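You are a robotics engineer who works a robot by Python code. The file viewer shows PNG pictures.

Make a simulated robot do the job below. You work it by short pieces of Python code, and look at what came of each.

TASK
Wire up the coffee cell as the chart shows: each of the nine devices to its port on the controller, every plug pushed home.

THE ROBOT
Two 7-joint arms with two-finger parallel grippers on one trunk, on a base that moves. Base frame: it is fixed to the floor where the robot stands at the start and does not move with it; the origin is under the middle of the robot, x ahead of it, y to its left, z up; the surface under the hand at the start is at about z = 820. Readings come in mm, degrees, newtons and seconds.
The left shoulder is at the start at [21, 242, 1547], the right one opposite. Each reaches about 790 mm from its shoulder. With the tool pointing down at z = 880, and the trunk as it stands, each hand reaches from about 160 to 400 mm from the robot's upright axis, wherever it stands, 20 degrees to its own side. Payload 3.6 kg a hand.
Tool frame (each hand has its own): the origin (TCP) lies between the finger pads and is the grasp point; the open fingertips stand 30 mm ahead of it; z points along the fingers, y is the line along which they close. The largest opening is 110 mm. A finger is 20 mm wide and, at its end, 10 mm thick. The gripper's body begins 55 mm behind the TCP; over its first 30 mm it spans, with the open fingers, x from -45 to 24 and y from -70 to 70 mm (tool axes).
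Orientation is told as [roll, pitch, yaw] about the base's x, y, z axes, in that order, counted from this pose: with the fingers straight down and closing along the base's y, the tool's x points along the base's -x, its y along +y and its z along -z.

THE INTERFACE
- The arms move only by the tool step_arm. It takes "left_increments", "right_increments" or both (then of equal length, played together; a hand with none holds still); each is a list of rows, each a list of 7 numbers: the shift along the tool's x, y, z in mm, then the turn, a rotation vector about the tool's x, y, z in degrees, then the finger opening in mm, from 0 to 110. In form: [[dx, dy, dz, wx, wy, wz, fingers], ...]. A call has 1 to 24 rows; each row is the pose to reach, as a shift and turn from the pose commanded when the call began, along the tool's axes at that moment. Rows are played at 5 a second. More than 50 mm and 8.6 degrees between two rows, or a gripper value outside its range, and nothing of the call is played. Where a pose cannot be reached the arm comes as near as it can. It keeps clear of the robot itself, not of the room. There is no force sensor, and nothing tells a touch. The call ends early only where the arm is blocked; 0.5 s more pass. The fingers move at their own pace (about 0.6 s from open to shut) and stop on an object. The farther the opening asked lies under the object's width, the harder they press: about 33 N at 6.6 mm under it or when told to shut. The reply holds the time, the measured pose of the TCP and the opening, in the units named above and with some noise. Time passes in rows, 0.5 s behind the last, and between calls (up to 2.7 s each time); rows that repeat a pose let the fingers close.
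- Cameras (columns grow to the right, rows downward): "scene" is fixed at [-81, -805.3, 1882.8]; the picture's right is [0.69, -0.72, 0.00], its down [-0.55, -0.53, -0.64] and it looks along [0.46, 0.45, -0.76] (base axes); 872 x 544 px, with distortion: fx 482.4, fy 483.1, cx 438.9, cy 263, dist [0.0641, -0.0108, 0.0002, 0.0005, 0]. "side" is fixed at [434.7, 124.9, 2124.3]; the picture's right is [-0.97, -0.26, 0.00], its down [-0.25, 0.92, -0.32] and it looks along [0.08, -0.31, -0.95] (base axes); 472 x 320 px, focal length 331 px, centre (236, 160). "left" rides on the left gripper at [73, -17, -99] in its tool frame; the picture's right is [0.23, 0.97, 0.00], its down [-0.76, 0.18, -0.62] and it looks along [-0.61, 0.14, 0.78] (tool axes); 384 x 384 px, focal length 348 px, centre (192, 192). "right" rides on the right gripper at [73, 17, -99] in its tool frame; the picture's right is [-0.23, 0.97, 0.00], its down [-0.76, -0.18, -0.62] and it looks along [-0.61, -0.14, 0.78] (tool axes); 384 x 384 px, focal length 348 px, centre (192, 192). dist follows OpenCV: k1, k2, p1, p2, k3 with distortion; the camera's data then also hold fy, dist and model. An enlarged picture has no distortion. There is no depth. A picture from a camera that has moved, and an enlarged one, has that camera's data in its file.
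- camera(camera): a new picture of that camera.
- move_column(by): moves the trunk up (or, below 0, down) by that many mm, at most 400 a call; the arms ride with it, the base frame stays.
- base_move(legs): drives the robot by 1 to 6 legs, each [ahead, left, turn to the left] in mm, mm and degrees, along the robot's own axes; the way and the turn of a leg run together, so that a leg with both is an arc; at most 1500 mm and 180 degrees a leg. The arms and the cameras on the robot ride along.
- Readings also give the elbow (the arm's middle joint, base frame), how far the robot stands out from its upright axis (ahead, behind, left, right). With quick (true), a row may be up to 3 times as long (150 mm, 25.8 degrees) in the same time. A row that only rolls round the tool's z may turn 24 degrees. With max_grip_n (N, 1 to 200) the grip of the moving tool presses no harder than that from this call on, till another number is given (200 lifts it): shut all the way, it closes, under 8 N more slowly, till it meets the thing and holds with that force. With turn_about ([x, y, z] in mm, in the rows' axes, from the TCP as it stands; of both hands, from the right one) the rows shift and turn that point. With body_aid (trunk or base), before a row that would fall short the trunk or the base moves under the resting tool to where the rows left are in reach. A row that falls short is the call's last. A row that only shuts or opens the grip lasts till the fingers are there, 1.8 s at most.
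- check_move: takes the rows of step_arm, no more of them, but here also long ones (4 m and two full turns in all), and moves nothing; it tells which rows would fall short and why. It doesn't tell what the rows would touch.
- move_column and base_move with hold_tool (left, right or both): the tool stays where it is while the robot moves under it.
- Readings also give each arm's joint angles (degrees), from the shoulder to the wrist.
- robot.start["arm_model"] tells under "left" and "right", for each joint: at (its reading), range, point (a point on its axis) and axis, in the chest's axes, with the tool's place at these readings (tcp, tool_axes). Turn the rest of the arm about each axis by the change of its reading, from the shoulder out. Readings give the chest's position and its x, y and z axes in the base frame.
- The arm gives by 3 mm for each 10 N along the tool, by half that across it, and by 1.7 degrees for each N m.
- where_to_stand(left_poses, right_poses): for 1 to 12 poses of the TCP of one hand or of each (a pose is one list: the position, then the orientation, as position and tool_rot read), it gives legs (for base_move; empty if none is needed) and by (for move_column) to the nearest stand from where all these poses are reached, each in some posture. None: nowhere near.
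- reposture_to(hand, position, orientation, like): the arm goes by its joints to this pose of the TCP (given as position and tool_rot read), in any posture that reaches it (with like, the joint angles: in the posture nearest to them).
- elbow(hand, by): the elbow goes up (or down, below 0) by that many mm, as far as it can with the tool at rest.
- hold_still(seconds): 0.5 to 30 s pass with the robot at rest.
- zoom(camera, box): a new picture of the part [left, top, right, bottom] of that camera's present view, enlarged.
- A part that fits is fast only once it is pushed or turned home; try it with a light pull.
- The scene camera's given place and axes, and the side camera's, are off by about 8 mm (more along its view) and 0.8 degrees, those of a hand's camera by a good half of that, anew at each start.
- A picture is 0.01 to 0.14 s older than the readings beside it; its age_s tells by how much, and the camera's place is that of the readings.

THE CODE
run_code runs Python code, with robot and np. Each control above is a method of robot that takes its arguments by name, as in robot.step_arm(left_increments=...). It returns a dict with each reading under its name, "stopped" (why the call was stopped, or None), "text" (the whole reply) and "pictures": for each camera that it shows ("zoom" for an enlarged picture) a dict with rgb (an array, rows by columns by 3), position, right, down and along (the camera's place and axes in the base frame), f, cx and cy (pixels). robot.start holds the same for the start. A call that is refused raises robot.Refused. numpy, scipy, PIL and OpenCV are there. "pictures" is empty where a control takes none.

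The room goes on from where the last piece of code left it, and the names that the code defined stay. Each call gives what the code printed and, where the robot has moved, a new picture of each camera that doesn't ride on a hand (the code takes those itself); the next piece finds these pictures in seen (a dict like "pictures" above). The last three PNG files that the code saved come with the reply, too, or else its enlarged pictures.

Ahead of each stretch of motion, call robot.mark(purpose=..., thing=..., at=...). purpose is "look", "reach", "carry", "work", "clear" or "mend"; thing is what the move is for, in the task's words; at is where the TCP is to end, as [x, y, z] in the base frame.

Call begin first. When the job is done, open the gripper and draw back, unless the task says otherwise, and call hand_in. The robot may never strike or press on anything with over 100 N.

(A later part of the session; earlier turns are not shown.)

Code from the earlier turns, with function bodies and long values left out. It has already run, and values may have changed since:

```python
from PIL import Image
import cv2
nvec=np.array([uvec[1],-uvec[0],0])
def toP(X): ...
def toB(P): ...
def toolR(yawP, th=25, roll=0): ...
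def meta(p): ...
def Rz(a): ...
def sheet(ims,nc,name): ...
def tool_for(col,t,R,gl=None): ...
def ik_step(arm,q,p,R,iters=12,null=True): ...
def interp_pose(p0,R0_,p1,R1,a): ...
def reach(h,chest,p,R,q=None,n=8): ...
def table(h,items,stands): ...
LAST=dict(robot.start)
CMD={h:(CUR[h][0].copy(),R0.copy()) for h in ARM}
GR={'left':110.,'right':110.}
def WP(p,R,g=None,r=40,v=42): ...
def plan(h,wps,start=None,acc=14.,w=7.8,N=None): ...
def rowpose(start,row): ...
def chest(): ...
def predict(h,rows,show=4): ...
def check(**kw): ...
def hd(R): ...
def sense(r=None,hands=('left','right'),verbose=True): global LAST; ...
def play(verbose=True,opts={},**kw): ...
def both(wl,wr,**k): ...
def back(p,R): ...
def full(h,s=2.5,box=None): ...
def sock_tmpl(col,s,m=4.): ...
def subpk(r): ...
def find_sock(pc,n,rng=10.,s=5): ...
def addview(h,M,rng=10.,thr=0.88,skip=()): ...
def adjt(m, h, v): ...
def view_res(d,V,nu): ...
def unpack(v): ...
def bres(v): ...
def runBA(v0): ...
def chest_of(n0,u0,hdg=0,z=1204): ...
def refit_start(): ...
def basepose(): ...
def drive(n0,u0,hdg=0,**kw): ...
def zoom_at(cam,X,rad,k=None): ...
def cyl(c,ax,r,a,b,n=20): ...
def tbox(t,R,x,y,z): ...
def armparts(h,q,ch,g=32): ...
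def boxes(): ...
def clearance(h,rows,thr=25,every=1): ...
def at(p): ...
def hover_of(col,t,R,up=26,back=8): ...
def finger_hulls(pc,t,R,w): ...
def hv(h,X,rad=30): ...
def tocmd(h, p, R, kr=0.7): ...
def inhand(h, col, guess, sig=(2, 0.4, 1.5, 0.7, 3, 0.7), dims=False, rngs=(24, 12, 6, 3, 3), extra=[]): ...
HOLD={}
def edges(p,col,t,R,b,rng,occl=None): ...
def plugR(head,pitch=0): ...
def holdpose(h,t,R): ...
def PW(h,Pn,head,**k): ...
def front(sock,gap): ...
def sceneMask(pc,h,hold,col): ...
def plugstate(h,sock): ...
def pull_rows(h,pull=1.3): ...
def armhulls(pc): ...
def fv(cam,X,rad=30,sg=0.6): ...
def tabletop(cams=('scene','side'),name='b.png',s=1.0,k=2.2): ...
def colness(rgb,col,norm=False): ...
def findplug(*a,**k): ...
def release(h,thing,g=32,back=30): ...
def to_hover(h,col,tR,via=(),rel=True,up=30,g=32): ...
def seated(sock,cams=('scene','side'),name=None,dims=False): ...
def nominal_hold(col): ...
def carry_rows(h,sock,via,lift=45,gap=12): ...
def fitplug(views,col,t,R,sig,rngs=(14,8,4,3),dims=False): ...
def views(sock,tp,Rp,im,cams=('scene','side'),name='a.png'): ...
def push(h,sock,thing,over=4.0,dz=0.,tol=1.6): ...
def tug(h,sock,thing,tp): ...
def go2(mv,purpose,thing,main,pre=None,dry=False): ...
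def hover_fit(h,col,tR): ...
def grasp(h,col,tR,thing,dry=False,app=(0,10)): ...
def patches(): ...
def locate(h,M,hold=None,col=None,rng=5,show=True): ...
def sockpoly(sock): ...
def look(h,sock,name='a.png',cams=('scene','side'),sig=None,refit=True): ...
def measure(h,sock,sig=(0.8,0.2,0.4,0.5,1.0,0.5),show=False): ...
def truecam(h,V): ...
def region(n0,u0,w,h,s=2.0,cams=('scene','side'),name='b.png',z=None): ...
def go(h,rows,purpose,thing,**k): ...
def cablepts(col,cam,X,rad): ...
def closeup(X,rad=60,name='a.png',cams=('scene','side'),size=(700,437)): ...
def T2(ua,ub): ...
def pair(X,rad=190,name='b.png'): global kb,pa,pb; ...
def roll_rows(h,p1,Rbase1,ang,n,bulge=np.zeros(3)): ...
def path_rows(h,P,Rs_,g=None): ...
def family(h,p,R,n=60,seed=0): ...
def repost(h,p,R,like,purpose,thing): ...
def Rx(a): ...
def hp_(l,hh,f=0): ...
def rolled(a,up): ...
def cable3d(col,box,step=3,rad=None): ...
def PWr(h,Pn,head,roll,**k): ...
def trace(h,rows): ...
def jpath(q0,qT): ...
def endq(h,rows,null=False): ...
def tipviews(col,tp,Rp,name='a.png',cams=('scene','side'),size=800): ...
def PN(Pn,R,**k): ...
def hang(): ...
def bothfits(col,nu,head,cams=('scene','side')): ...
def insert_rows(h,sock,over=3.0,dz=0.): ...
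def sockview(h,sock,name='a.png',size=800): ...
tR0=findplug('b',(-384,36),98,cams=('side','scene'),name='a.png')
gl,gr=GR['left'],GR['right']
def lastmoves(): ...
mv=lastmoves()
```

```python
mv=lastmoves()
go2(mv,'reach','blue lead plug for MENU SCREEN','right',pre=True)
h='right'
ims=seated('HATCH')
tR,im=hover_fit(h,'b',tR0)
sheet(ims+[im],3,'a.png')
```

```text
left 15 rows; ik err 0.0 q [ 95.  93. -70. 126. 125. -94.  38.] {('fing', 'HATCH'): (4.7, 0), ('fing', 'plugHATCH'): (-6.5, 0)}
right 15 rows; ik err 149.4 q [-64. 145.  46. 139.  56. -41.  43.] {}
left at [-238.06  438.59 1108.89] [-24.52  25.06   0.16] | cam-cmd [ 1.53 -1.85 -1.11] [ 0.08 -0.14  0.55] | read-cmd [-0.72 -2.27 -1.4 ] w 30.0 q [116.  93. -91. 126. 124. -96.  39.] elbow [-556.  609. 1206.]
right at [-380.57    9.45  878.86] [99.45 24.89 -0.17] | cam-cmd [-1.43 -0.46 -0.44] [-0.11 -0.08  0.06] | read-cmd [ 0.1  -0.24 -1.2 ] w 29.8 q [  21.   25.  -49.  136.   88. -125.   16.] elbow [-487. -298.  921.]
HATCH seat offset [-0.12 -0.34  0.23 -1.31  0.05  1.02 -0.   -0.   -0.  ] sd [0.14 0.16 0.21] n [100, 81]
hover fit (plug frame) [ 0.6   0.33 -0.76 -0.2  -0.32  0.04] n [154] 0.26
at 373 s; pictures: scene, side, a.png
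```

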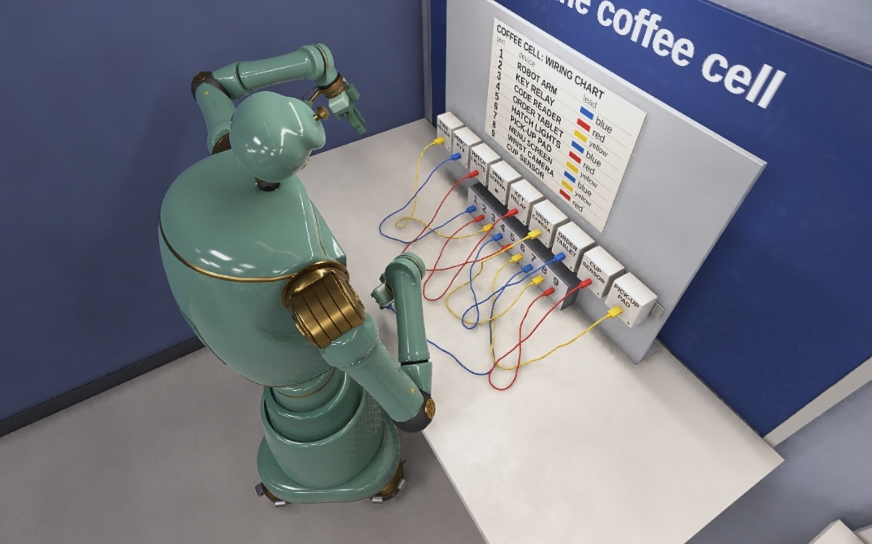

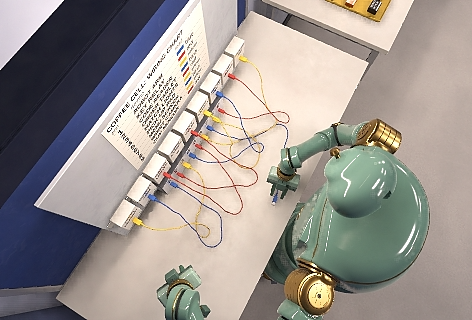

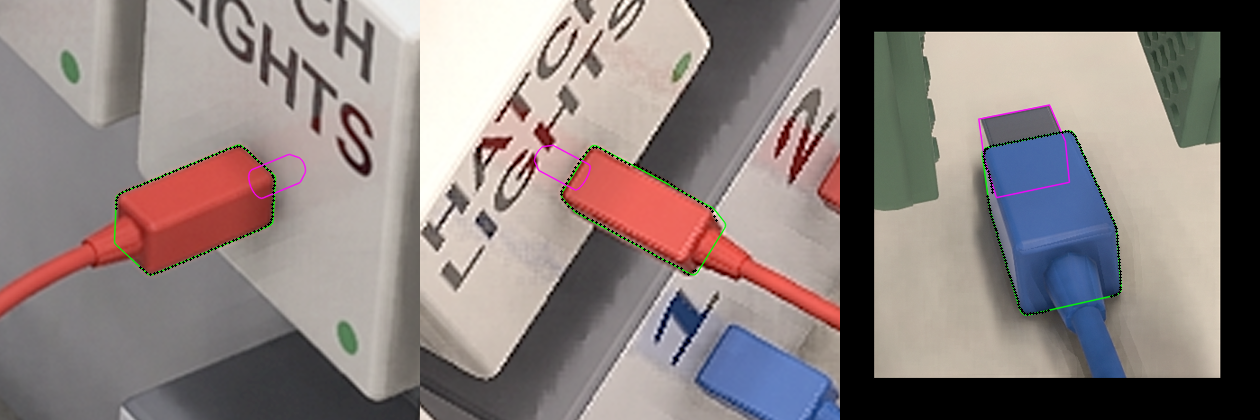

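```python
P=armparts('right',np.array(LAST['right_joint angles']),chest(),GR['right'])
for k,v in P.items(): print(k, np.round(toP(v)[np.argmin(toP(v)[:,2])]))
grasp(h,'b',tR,'blue lead plug for MENU SCREEN',dry=True)
pair(toB([-450,-250,900]),160,'b.png')
```

```text
drum [-357.  -64. 1003.]
fore [-432. -203.  912.]
ring [-367.  -68.  959.]
body [-430.  -44.  920.]
bump [-394.  -16.  930.]
cam [-376. -104.  919.]
fing [-405.    9.  849.]
elb [-495. -286.  853.]
right 6 rows; ik err 0.0 q [  31.   31.  -64.  132.   79. -104.   12.] {('fing', 'table'): (0.2, 5)}
every row is in reach
at 373 s; pictures: scene, side, b.png
```

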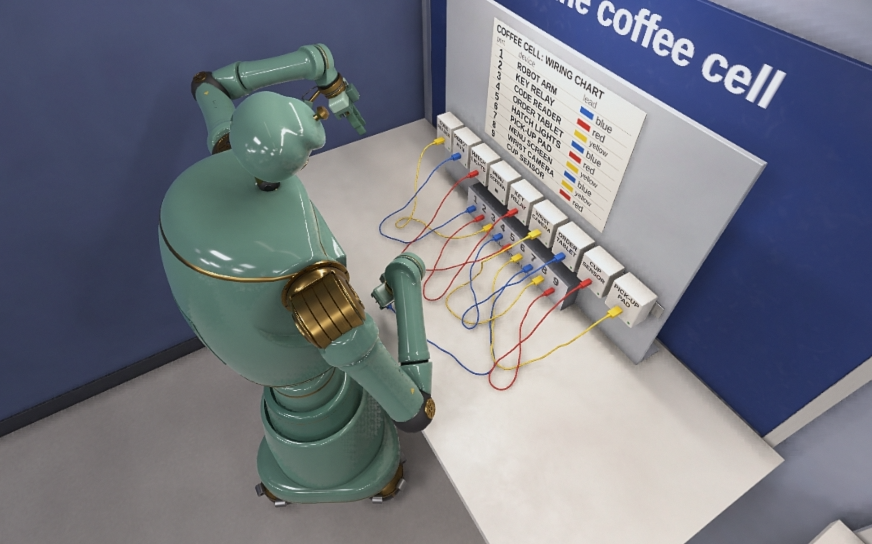

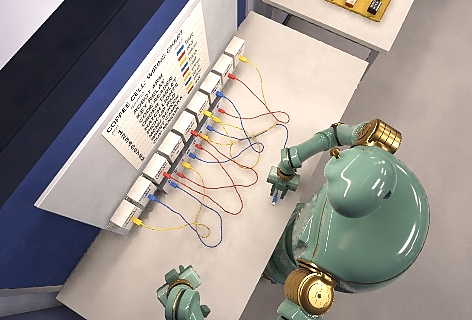

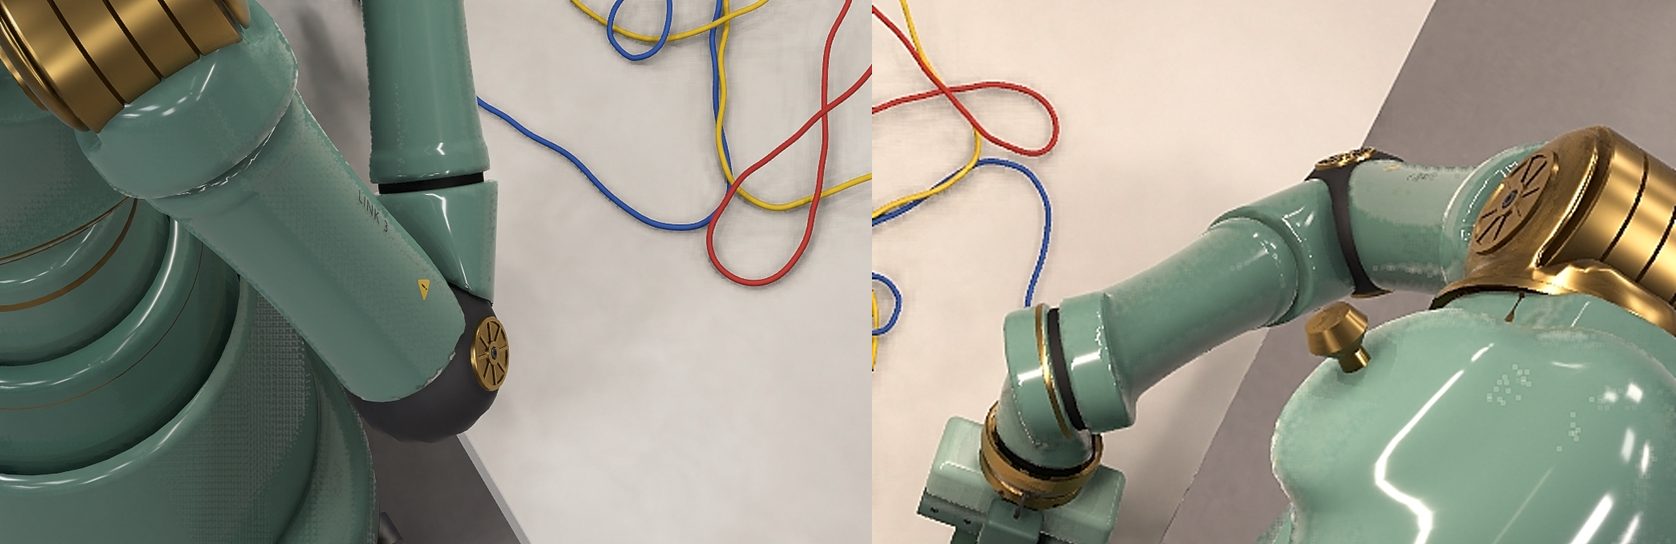

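```python
im=grasp(h,'b',tR,'blue lead plug for MENU SCREEN')
Image.fromarray(im).save('a.png')
viaM=[PW(h,[-340,125,965],85,r=60,v=38),PW(h,[-235,135,1040],38,r=60,v=42),PW(h,[-105,92,1014],2,r=20,v=36)]
rows=carry_rows(h,'MENU',viaM,lift=40)
print(len(rows)); trace(h,rows[::2]); go(h,rows,'carry','blue lead plug for MENU SCREEN',dry=True)
```

```text
right 6 rows; ik err 0.0 q [  31.   31.  -64.  132.   79. -104.   12.] {('fing', 'table'): (0.2, 5)}
right at [-379.77   19.59  851.52] [99.35 25.14  0.26] | cam-cmd [-0.05  0.13 -0.95] [0.08 0.17 0.14] | read-cmd [ 0.19 -0.08 -0.27] w 13.8 q [  17.   22.  -49.  132.   82. -121.    8.] elbow [-502. -288.  909.]
hold vs nominal [-0.47 -0.02  0.27 -0.25 -0.36  0.39] n [41] 0.45
21
[  21.   25.  -52.  133.   83. -118.   11.] [-485. -300.  922.] [-366.  -60. 1032.] 0.0
[  35.   24.  -58.  136.   92. -122.   29.] [-424. -293.  946.] [-363.  -45. 1083.] 0.0
[  53.   17.  -66.  133.   98. -122.   51.] [-344. -252.  996.] [-353.   -1. 1140.] 0.0
[  68.   13.  -70.  128.  100. -118.   70.] [-295. -230. 1059.] [-343.   27. 1182.] 0.0
[  80.   12.  -74.  125.  101. -114.   86.] [-272. -224. 1115.] [-334.   43. 1207.] 0.0
[  90.   10.  -78.  119.  102. -112.   99.] [-261. -216. 1165.] [-320.   61. 1228.] 0.0
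[  95.   10.  -83.  112.  102. -109.  108.] [-259. -212. 1194.] [-292.   73. 1231.] 0.0
[  98.    9.  -86.  104.  101. -108.  114.] [-258. -209. 1205.] [-254.   80. 1223.] 0.0
[  98.    7.  -89.   92.  100. -107.  118.] [-258. -197. 1207.] [-207.   88. 1213.] 0.0
[  96.    3.  -87.   78.   96. -103.  108.] [-258. -179. 1194.] [-153.   91. 1204.] 0.0
[  95.    1.  -86.   71.   94. -101.  101.] [-259. -167. 1189.] [-129.   91. 1203.] 0.0
right 22 rows; ik err 0.0 q [  95.    1.  -87.   71.   95. -101.  101.] {('fing', 'table'): (8.0, 0)}
every row is in reach
at 375 s; pictures: scene, side, a.png
```

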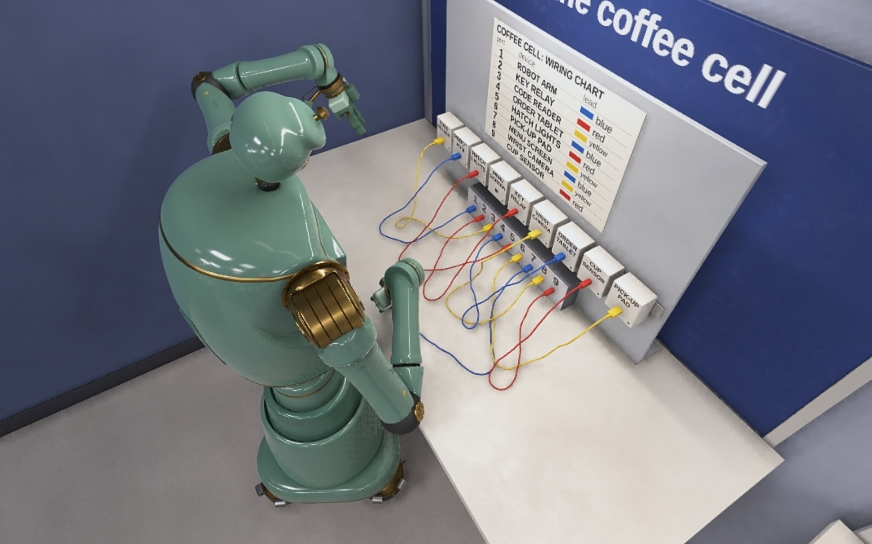

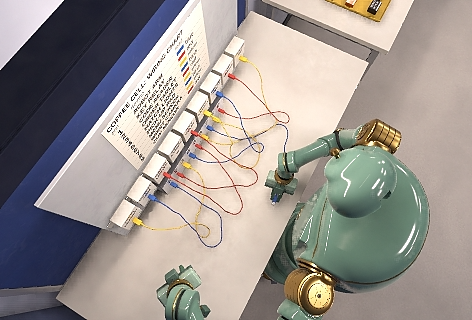

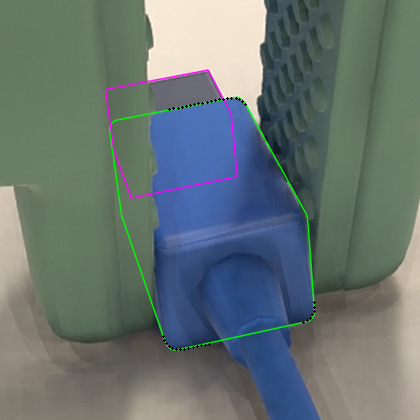

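```python
go(h,rows,'carry','blue lead plug for MENU SCREEN')
tp,Rp=look(h,'MENU'); tipviews('b',tp,Rp,'b.png'); sockview(h,'MENU','c.png')
```

```text
right 22 rows; ik err 0.0 q [  95.    1.  -87.   71.   95. -101.  101.] {('fing', 'table'): (8.0, 0)}
right at [ -50.6    92.56 1030.68] [-0.59 24.75  0.27] | cam-cmd [-0.93  1.34  0.6 ] [-0.03 -0.1  -0.09] | read-cmd [-0.97  0.95  0.52] w 13.8 q [  80.   -3.  -62.   71.   82. -121.  101.] elbow [-271. -147. 1119.]
locate [('HATCHled', 0.99), ('HATCHt2', 0.98), ('MENU', 0.99), ('MENUt2', 0.98), ('KEYt1', 0.99), ('KEYt2', 0.99), ('P1d', 0.98), ('P2d', 0.97), ('P3d', 0.98), ('P4d', 0.97), ('P5d', 0.99), ('P6d', 0.99), ('txt1', 0.97), ('txt2', 0.95), ('txt3', 0.96), ('txt5', 0.96)] shift(n,u,z) [-1.82 -0.63  0.8 ] [0.19 0.19 0.08] sd [0.08 0.08 0.05] res 2.9
in-hand change [ 0.11  0.06 -0.03 -0.2  -0.25  0.3 ] n [41] med 0.27
MENU front-socket [-25.83   0.16  -0.34] tip [-12.83   0.23  -0.31] yaw,pitch(up),roll [ 0.29  0.12 -0.07] | est-cmd [-3.05  0.43  1.39]
px per mm (u,z) 18.081007079973674 16.354793051218167
at 380 s; pictures: scene, side, a.png, b.png, c.png
```

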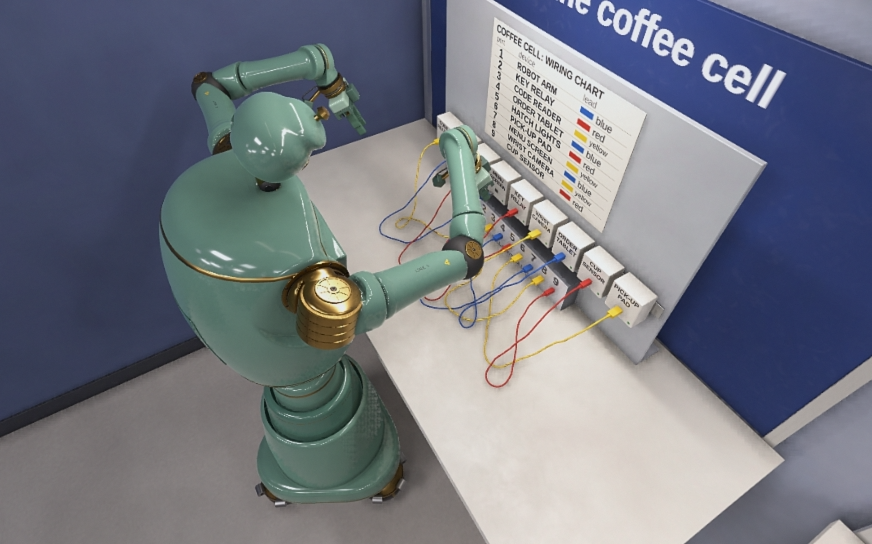

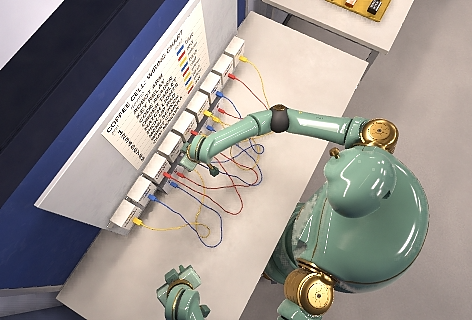

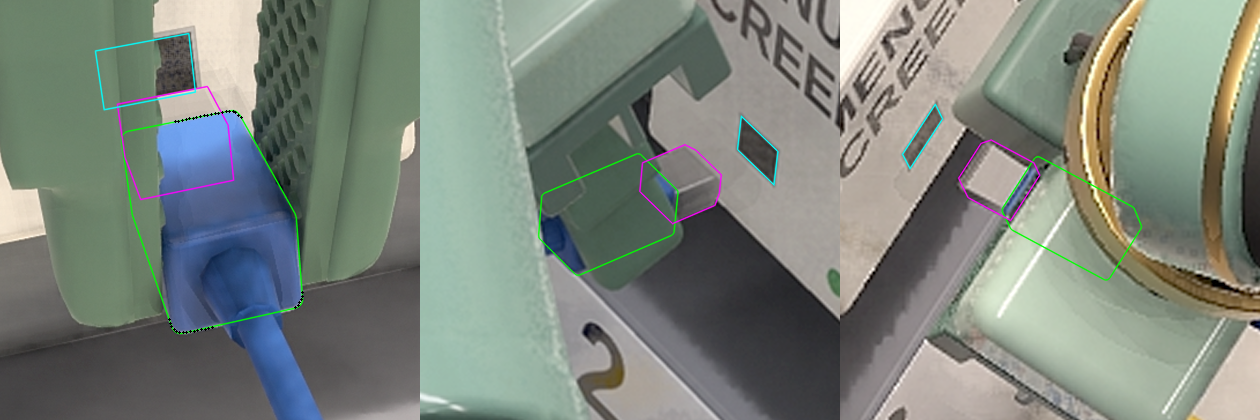

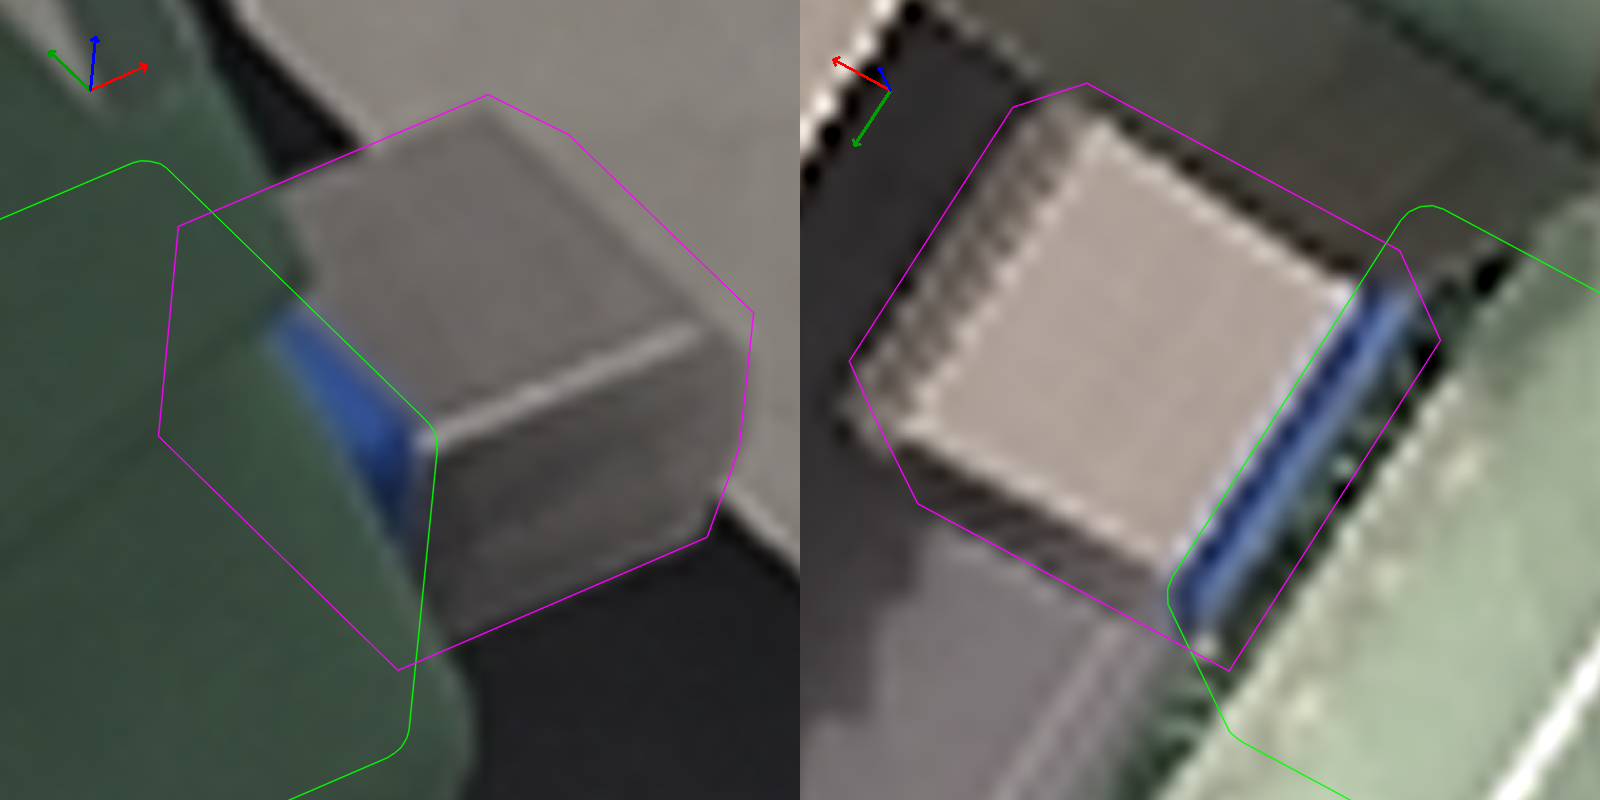

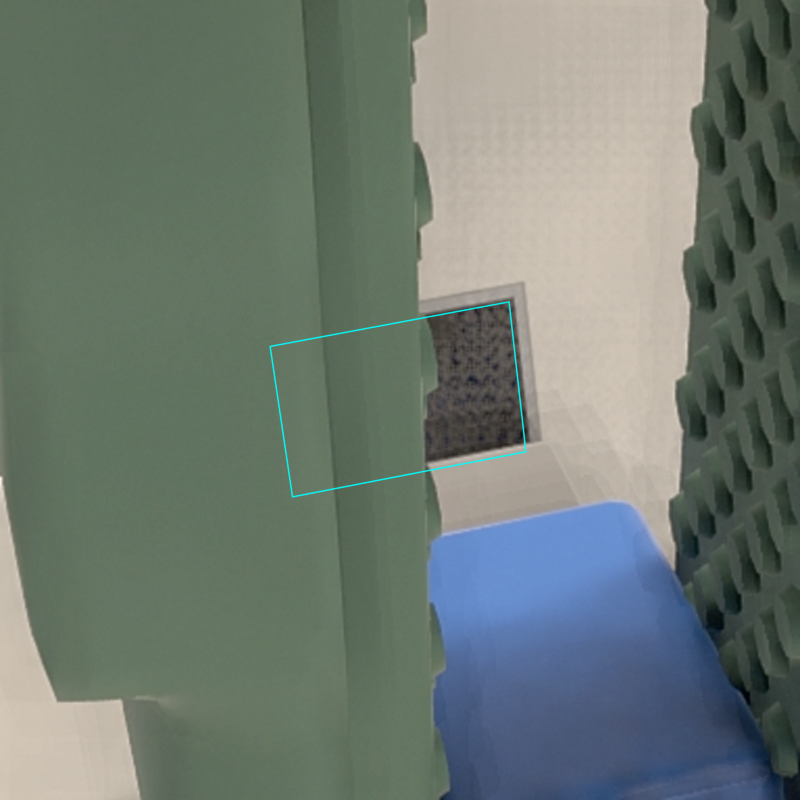

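```python
H0=HOLD[h]; HOLD[h]=(H0[0]+H0[1]@np.array([-0.3,0.15,-0.1]),H0[1])
ok=push(h,'MENU','blue lead plug in MENU SCREEN',over=6.0,dz=-0.1,tol=1.9); print(ok)
```

```text
right 9 rows; ik err 0.0 q [  93.   -3.  -80.   59.   90. -101.   93.] {('fing', 'MENU'): (-4.2, 8)}
in-hand change [ 0.29 -0.08  0.08 -0.04  0.01  0.17] n [41] med 0.29
MENU front-socket [0.52 0.04 0.32] tip [13.52  0.15  0.18] yaw,pitch(up),roll [ 0.49 -0.62 -0.2 ] | est-cmd [-8.53  0.47  2.03]
arm gave [-5.48  0.04  0.63]
in-hand change [ 0.29 -0.07  0.07 -0.04 -0.03  0.15] n [41] med 0.33
MENU front-socket [0.49 0.11 0.35] tip [13.49  0.19  0.33] yaw,pitch(up),roll [ 0.37 -0.11 -0.23] | est-cmd [-1.81  0.55  1.21]
plug moved [-0.03  0.07  0.03] arm gave [ 1.24  0.12 -0.19]
FAST
True
at 382 s; pictures: scene, side, a.png
```

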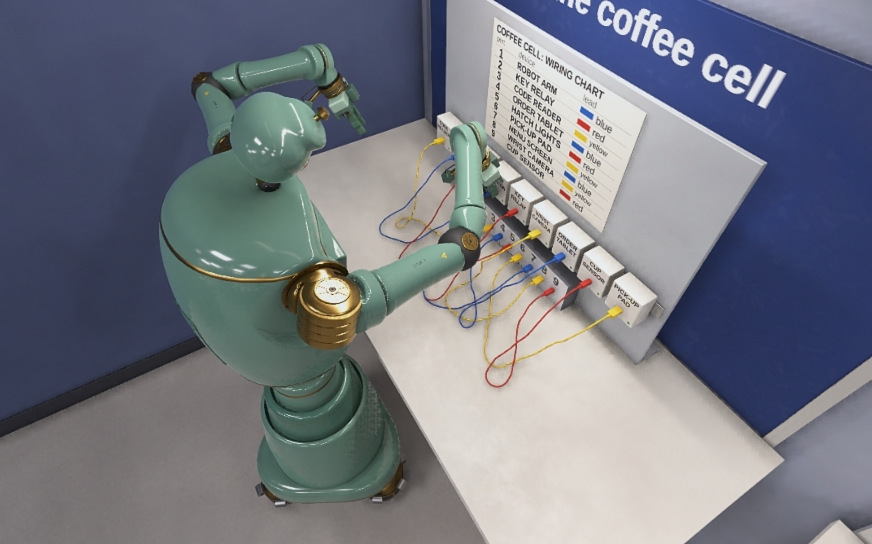

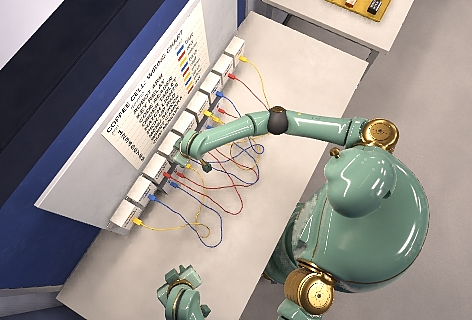

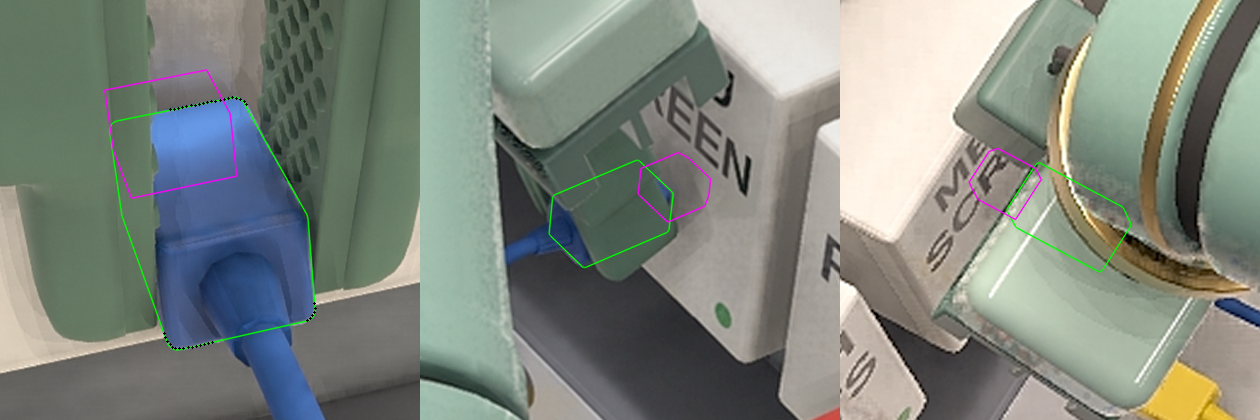

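```python
pre,w0=release(h,'',30)
rows=np.vstack([pre,plan(h,[w0,WP(toB([-140,60,1095]),toolR(2),r=50,v=45),WP(toB([-265,-280,1110]),toolR(25),v=45)])])
go(h,rows,'clear','blue lead plug in MENU SCREEN')
order=['P1','P2','P3','P4','P5','P6','P7','P8','P9','CODE','ROBOT','HATCH','MENU','KEY','WRIST','ORDER','CUP','PICK']
A=[];B=[]
for s in order:
    ims=seated(s); A.append(cv2.resize(ims[0],(280,280),interpolation=cv2.INTER_AREA)); B.append(cv2.resize(ims[1],(280,280),interpolation=cv2.INTER_AREA))
sheet(A,6,'a.png'); sheet(B,6,'c.png'); tabletop()
```

```text
right 17 rows; ik err 0.0 q [ 97.  90. -70. 136. 123. -96.  51.] {('fing', 'MENU'): (2.6, 0), ('fing', 'plugMENU'): (-6.3, 0)}
right at [-264.93 -278.78 1110.66] [24.72 24.87  0.07] | cam-cmd [0.38 1.17 0.66] [ 0.04  0.14 -0.25] | read-cmd [0.33 1.19 0.1 ] w 29.9 q [  31.   74.    5.  137.  131. -121.   65.] elbow [-511. -489. 1134.]
P1 seat offset [-0.01 -0.38  0.34 -1.69 -0.11  0.46 -0.   -0.   -0.  ] sd [0.14 0.17 0.27] n [92, 75]
P2 seat offset [-0.12 -0.22  0.25 -2.37  0.51  0.88 -0.   -0.   -0.  ] sd [0.16 0.17 0.25] n [95, 71]
P3 seat offset [-0.04 -0.21  0.37 -0.65 -0.25  0.24  0.   -0.   -0.  ] sd [0.13 0.16 0.25] n [102, 82]
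P4 seat offset [ 0.05 -0.01  0.24 -0.81  0.39  0.3  -0.   -0.   -0.  ] sd [0.13 0.17 0.25] n [102, 72]
P5 seat offset [ 0.01 -0.13  0.21 -1.35 -0.72  0.24 -0.   -0.   -0.  ] sd [0.17 0.17 0.27] n [72, 69]
P6 seat offset [ 0.08  0.31 -0.13  0.54 -0.45  1.11 -0.    0.    0.  ] sd [0.15 0.16 0.26] n [92, 71]
P7 seat offset [ 0.08  0.21  0.09  0.35  0.31  0.34 -0.   -0.   -0.  ] sd [0.12 0.15 0.25] n [109, 70]
P8 seat offset [-0.13 -0.29  0.31 -0.42 -0.47  0.39  0.   -0.    0.  ] sd [0.13 0.14 0.25] n [121, 75]
P9 seat offset [ 0.05  0.07  0.05 -0.07  0.64  0.16 -0.   -0.   -0.  ] sd [0.14 0.14 0.26] n [108, 67]
CODE seat offset [ 0.02  0.11 -0.12 -1.49 -1.41 -0.02  0.    0.    0.  ] sd [0.12 0.16 0.21] n [103, 99]
ROBOT seat offset [ 0.05  0.03  0.3   0.06  0.88  0.68  0.   -0.   -0.  ] sd [0.11 0.15 0.21] n [101, 86]
HATCH seat offset [-0.13 -0.34  0.23 -1.3   0.09  1.04 -0.   -0.   -0.  ] sd [0.14 0.16 0.21] n [100, 81]
MENU seat offset [-0.05  0.01  0.41 -0.9   0.01  0.16  0.   -0.   -0.  ] sd [0.13 0.18 0.23] n [109, 82]
KEY seat offset [ 0.08 -0.08  0.16  0.49 -0.58  0.56 -0.    0.    0.  ] sd [0.13 0.15 0.21] n [109, 77]
WRIST seat offset [-0.08 -0.04  0.33  0.89 -0.69  0.06  0.    0.    0.  ] sd [0.12 0.14 0.21] n [129, 88]
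ORDER seat offset [ 0.17  0.01 -0.03 -0.13  0.05  0.17  0.    0.    0.  ] sd [0.11 0.12 0.21] n [123, 78]
CUP seat offset [ 0.04  0.02 -0.18 -1.25 -0.5  -0.   -0.   -0.    0.  ] sd [0.12 0.11 0.2 ] n [124, 75]
PICK seat offset [-0.1   0.03  0.12 -0.36 -1.04 -0.12  0.    0.    0.  ] sd [0.11 0.09 0.2 ] n [140, 83]
at 386 s; pictures: scene, side, a.png, c.png, b.png
```

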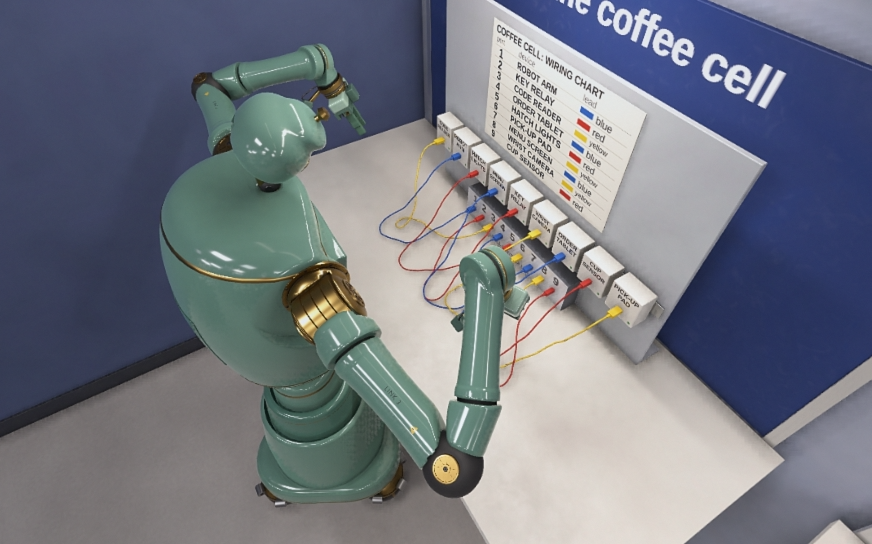

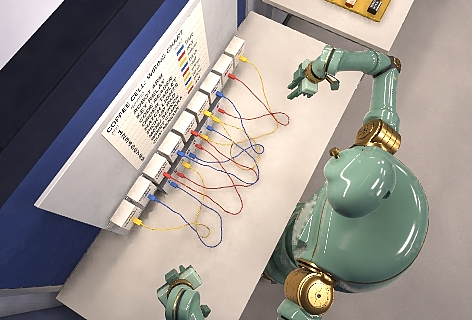

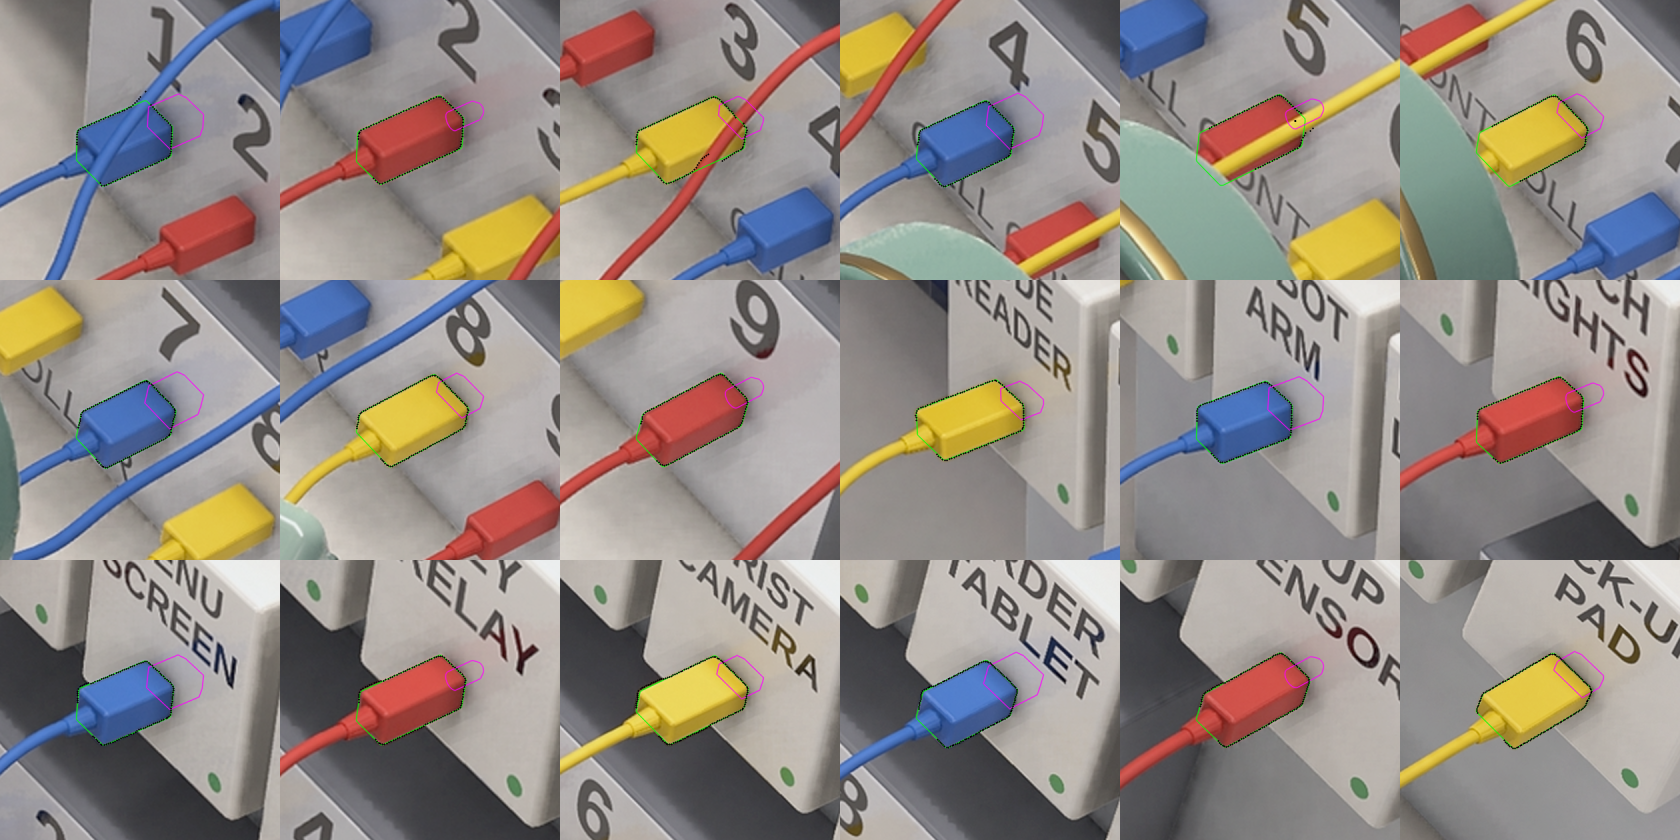

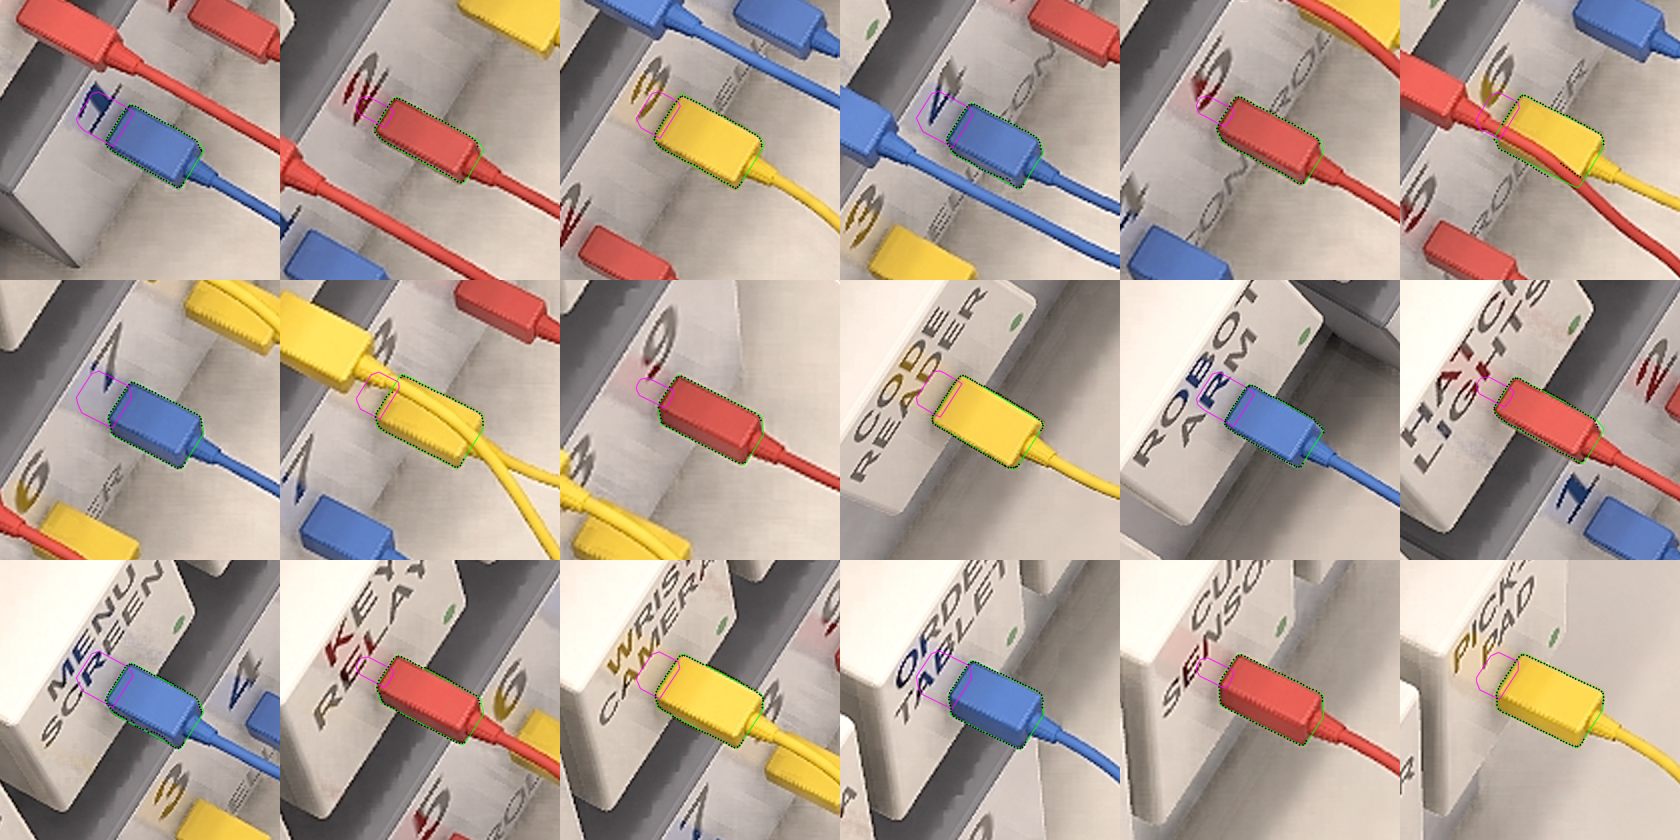

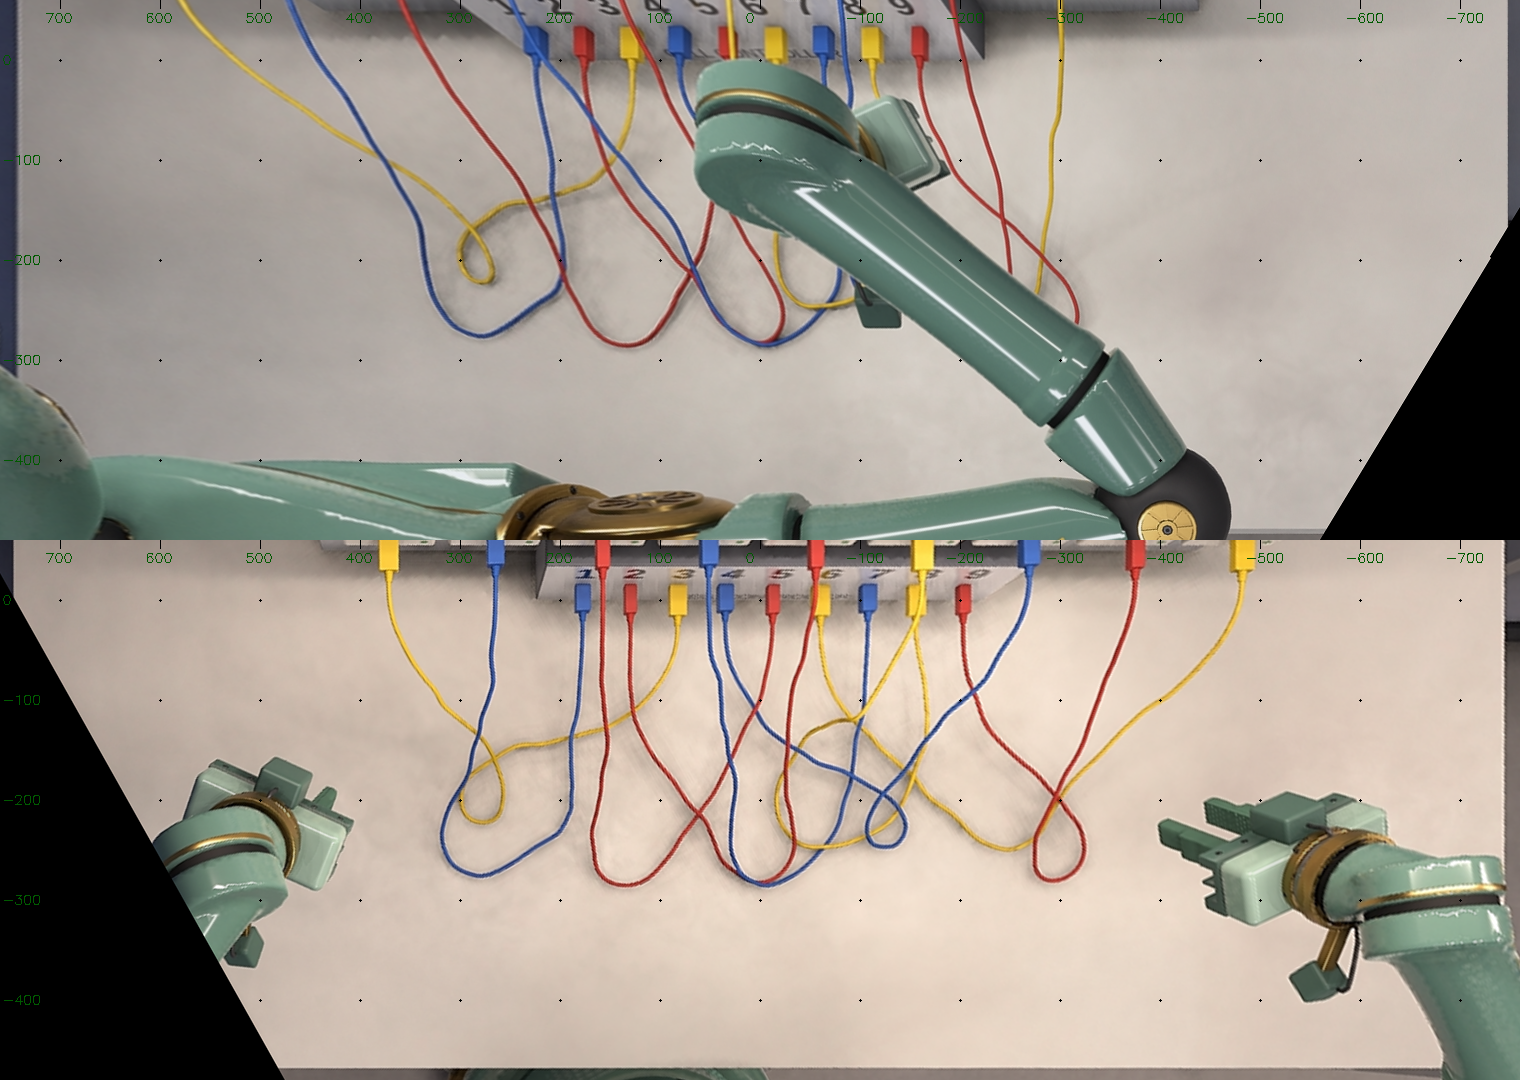

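```python
z=robot.zoom(camera='scene',box=[470,10,680,250])['pictures']['zoom']; Image.fromarray(z['rgb']).save('a.png')
region(40,200,720,360,s=2.2,cams=('side',),name='b.png')
z=robot.zoom(camera='scene',box=[420,95,680,335])['pictures']['zoom']; Image.fromarray(z['rgb']).save('c.png')
```

```text
at 386 s; pictures: a.png, b.png, c.png
```

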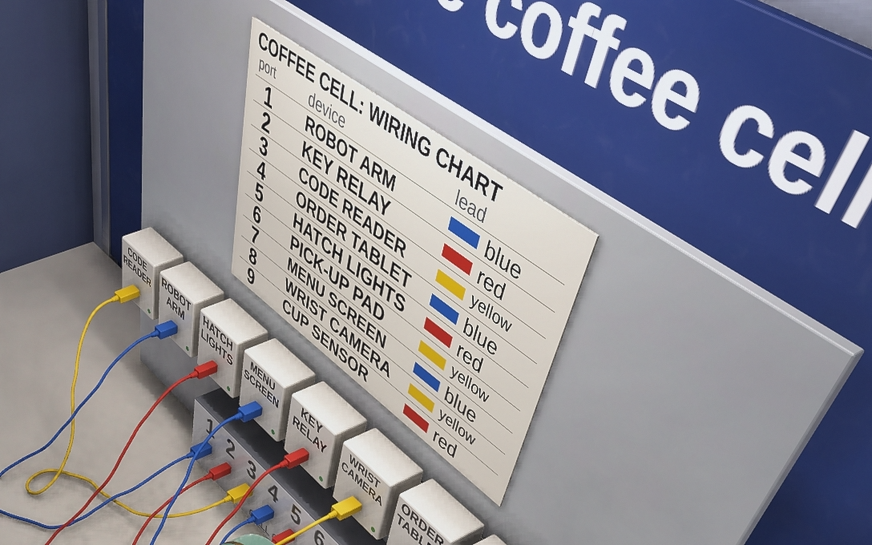

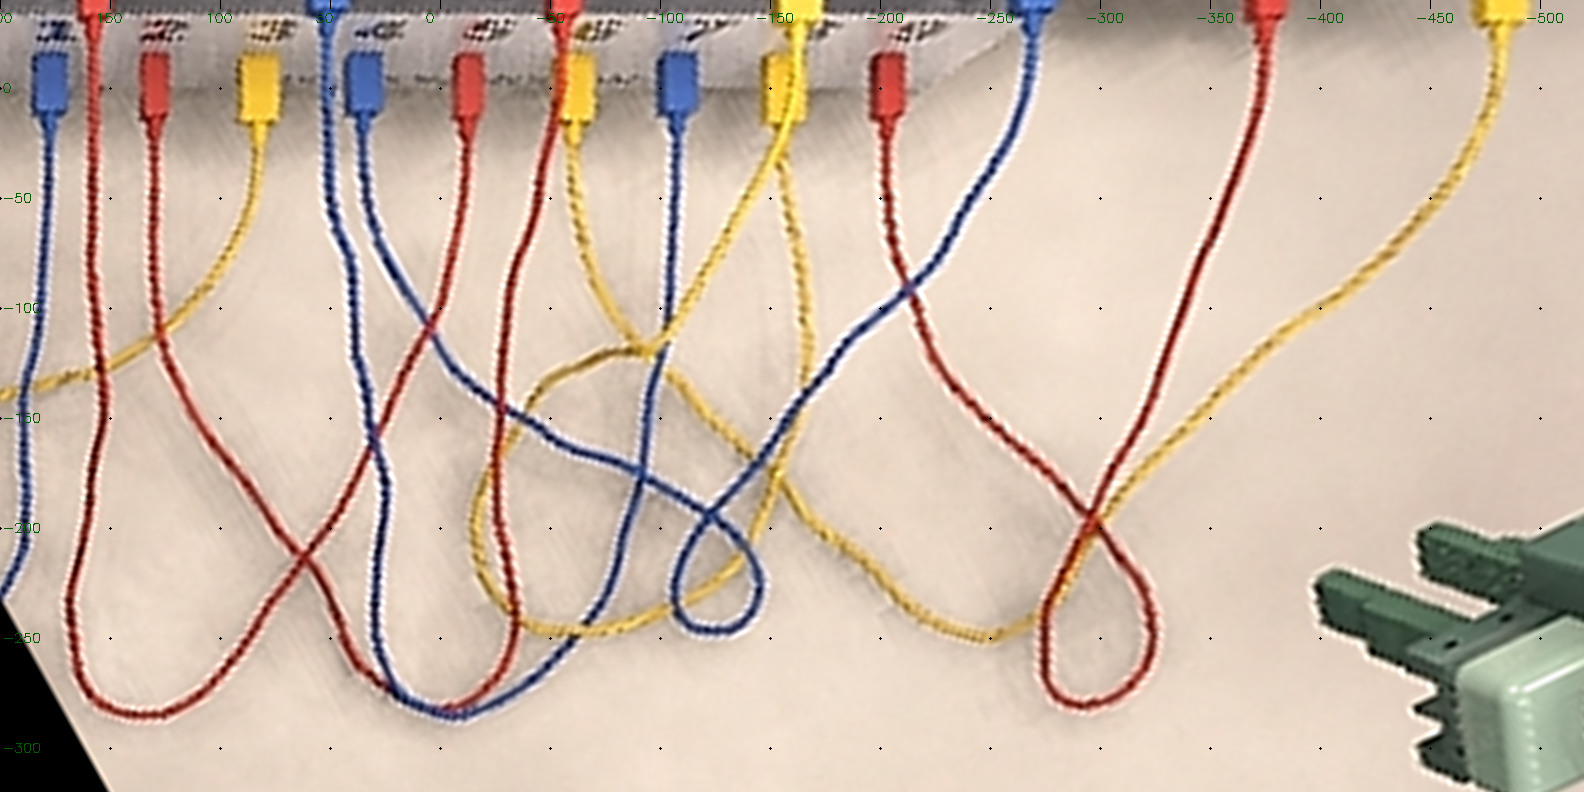

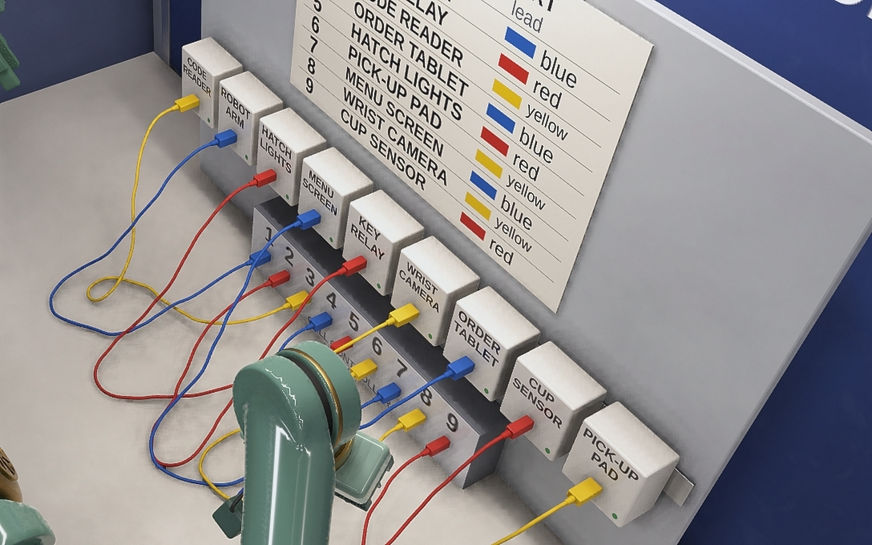

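Request:
hand_in()

```text
Handed in.
```

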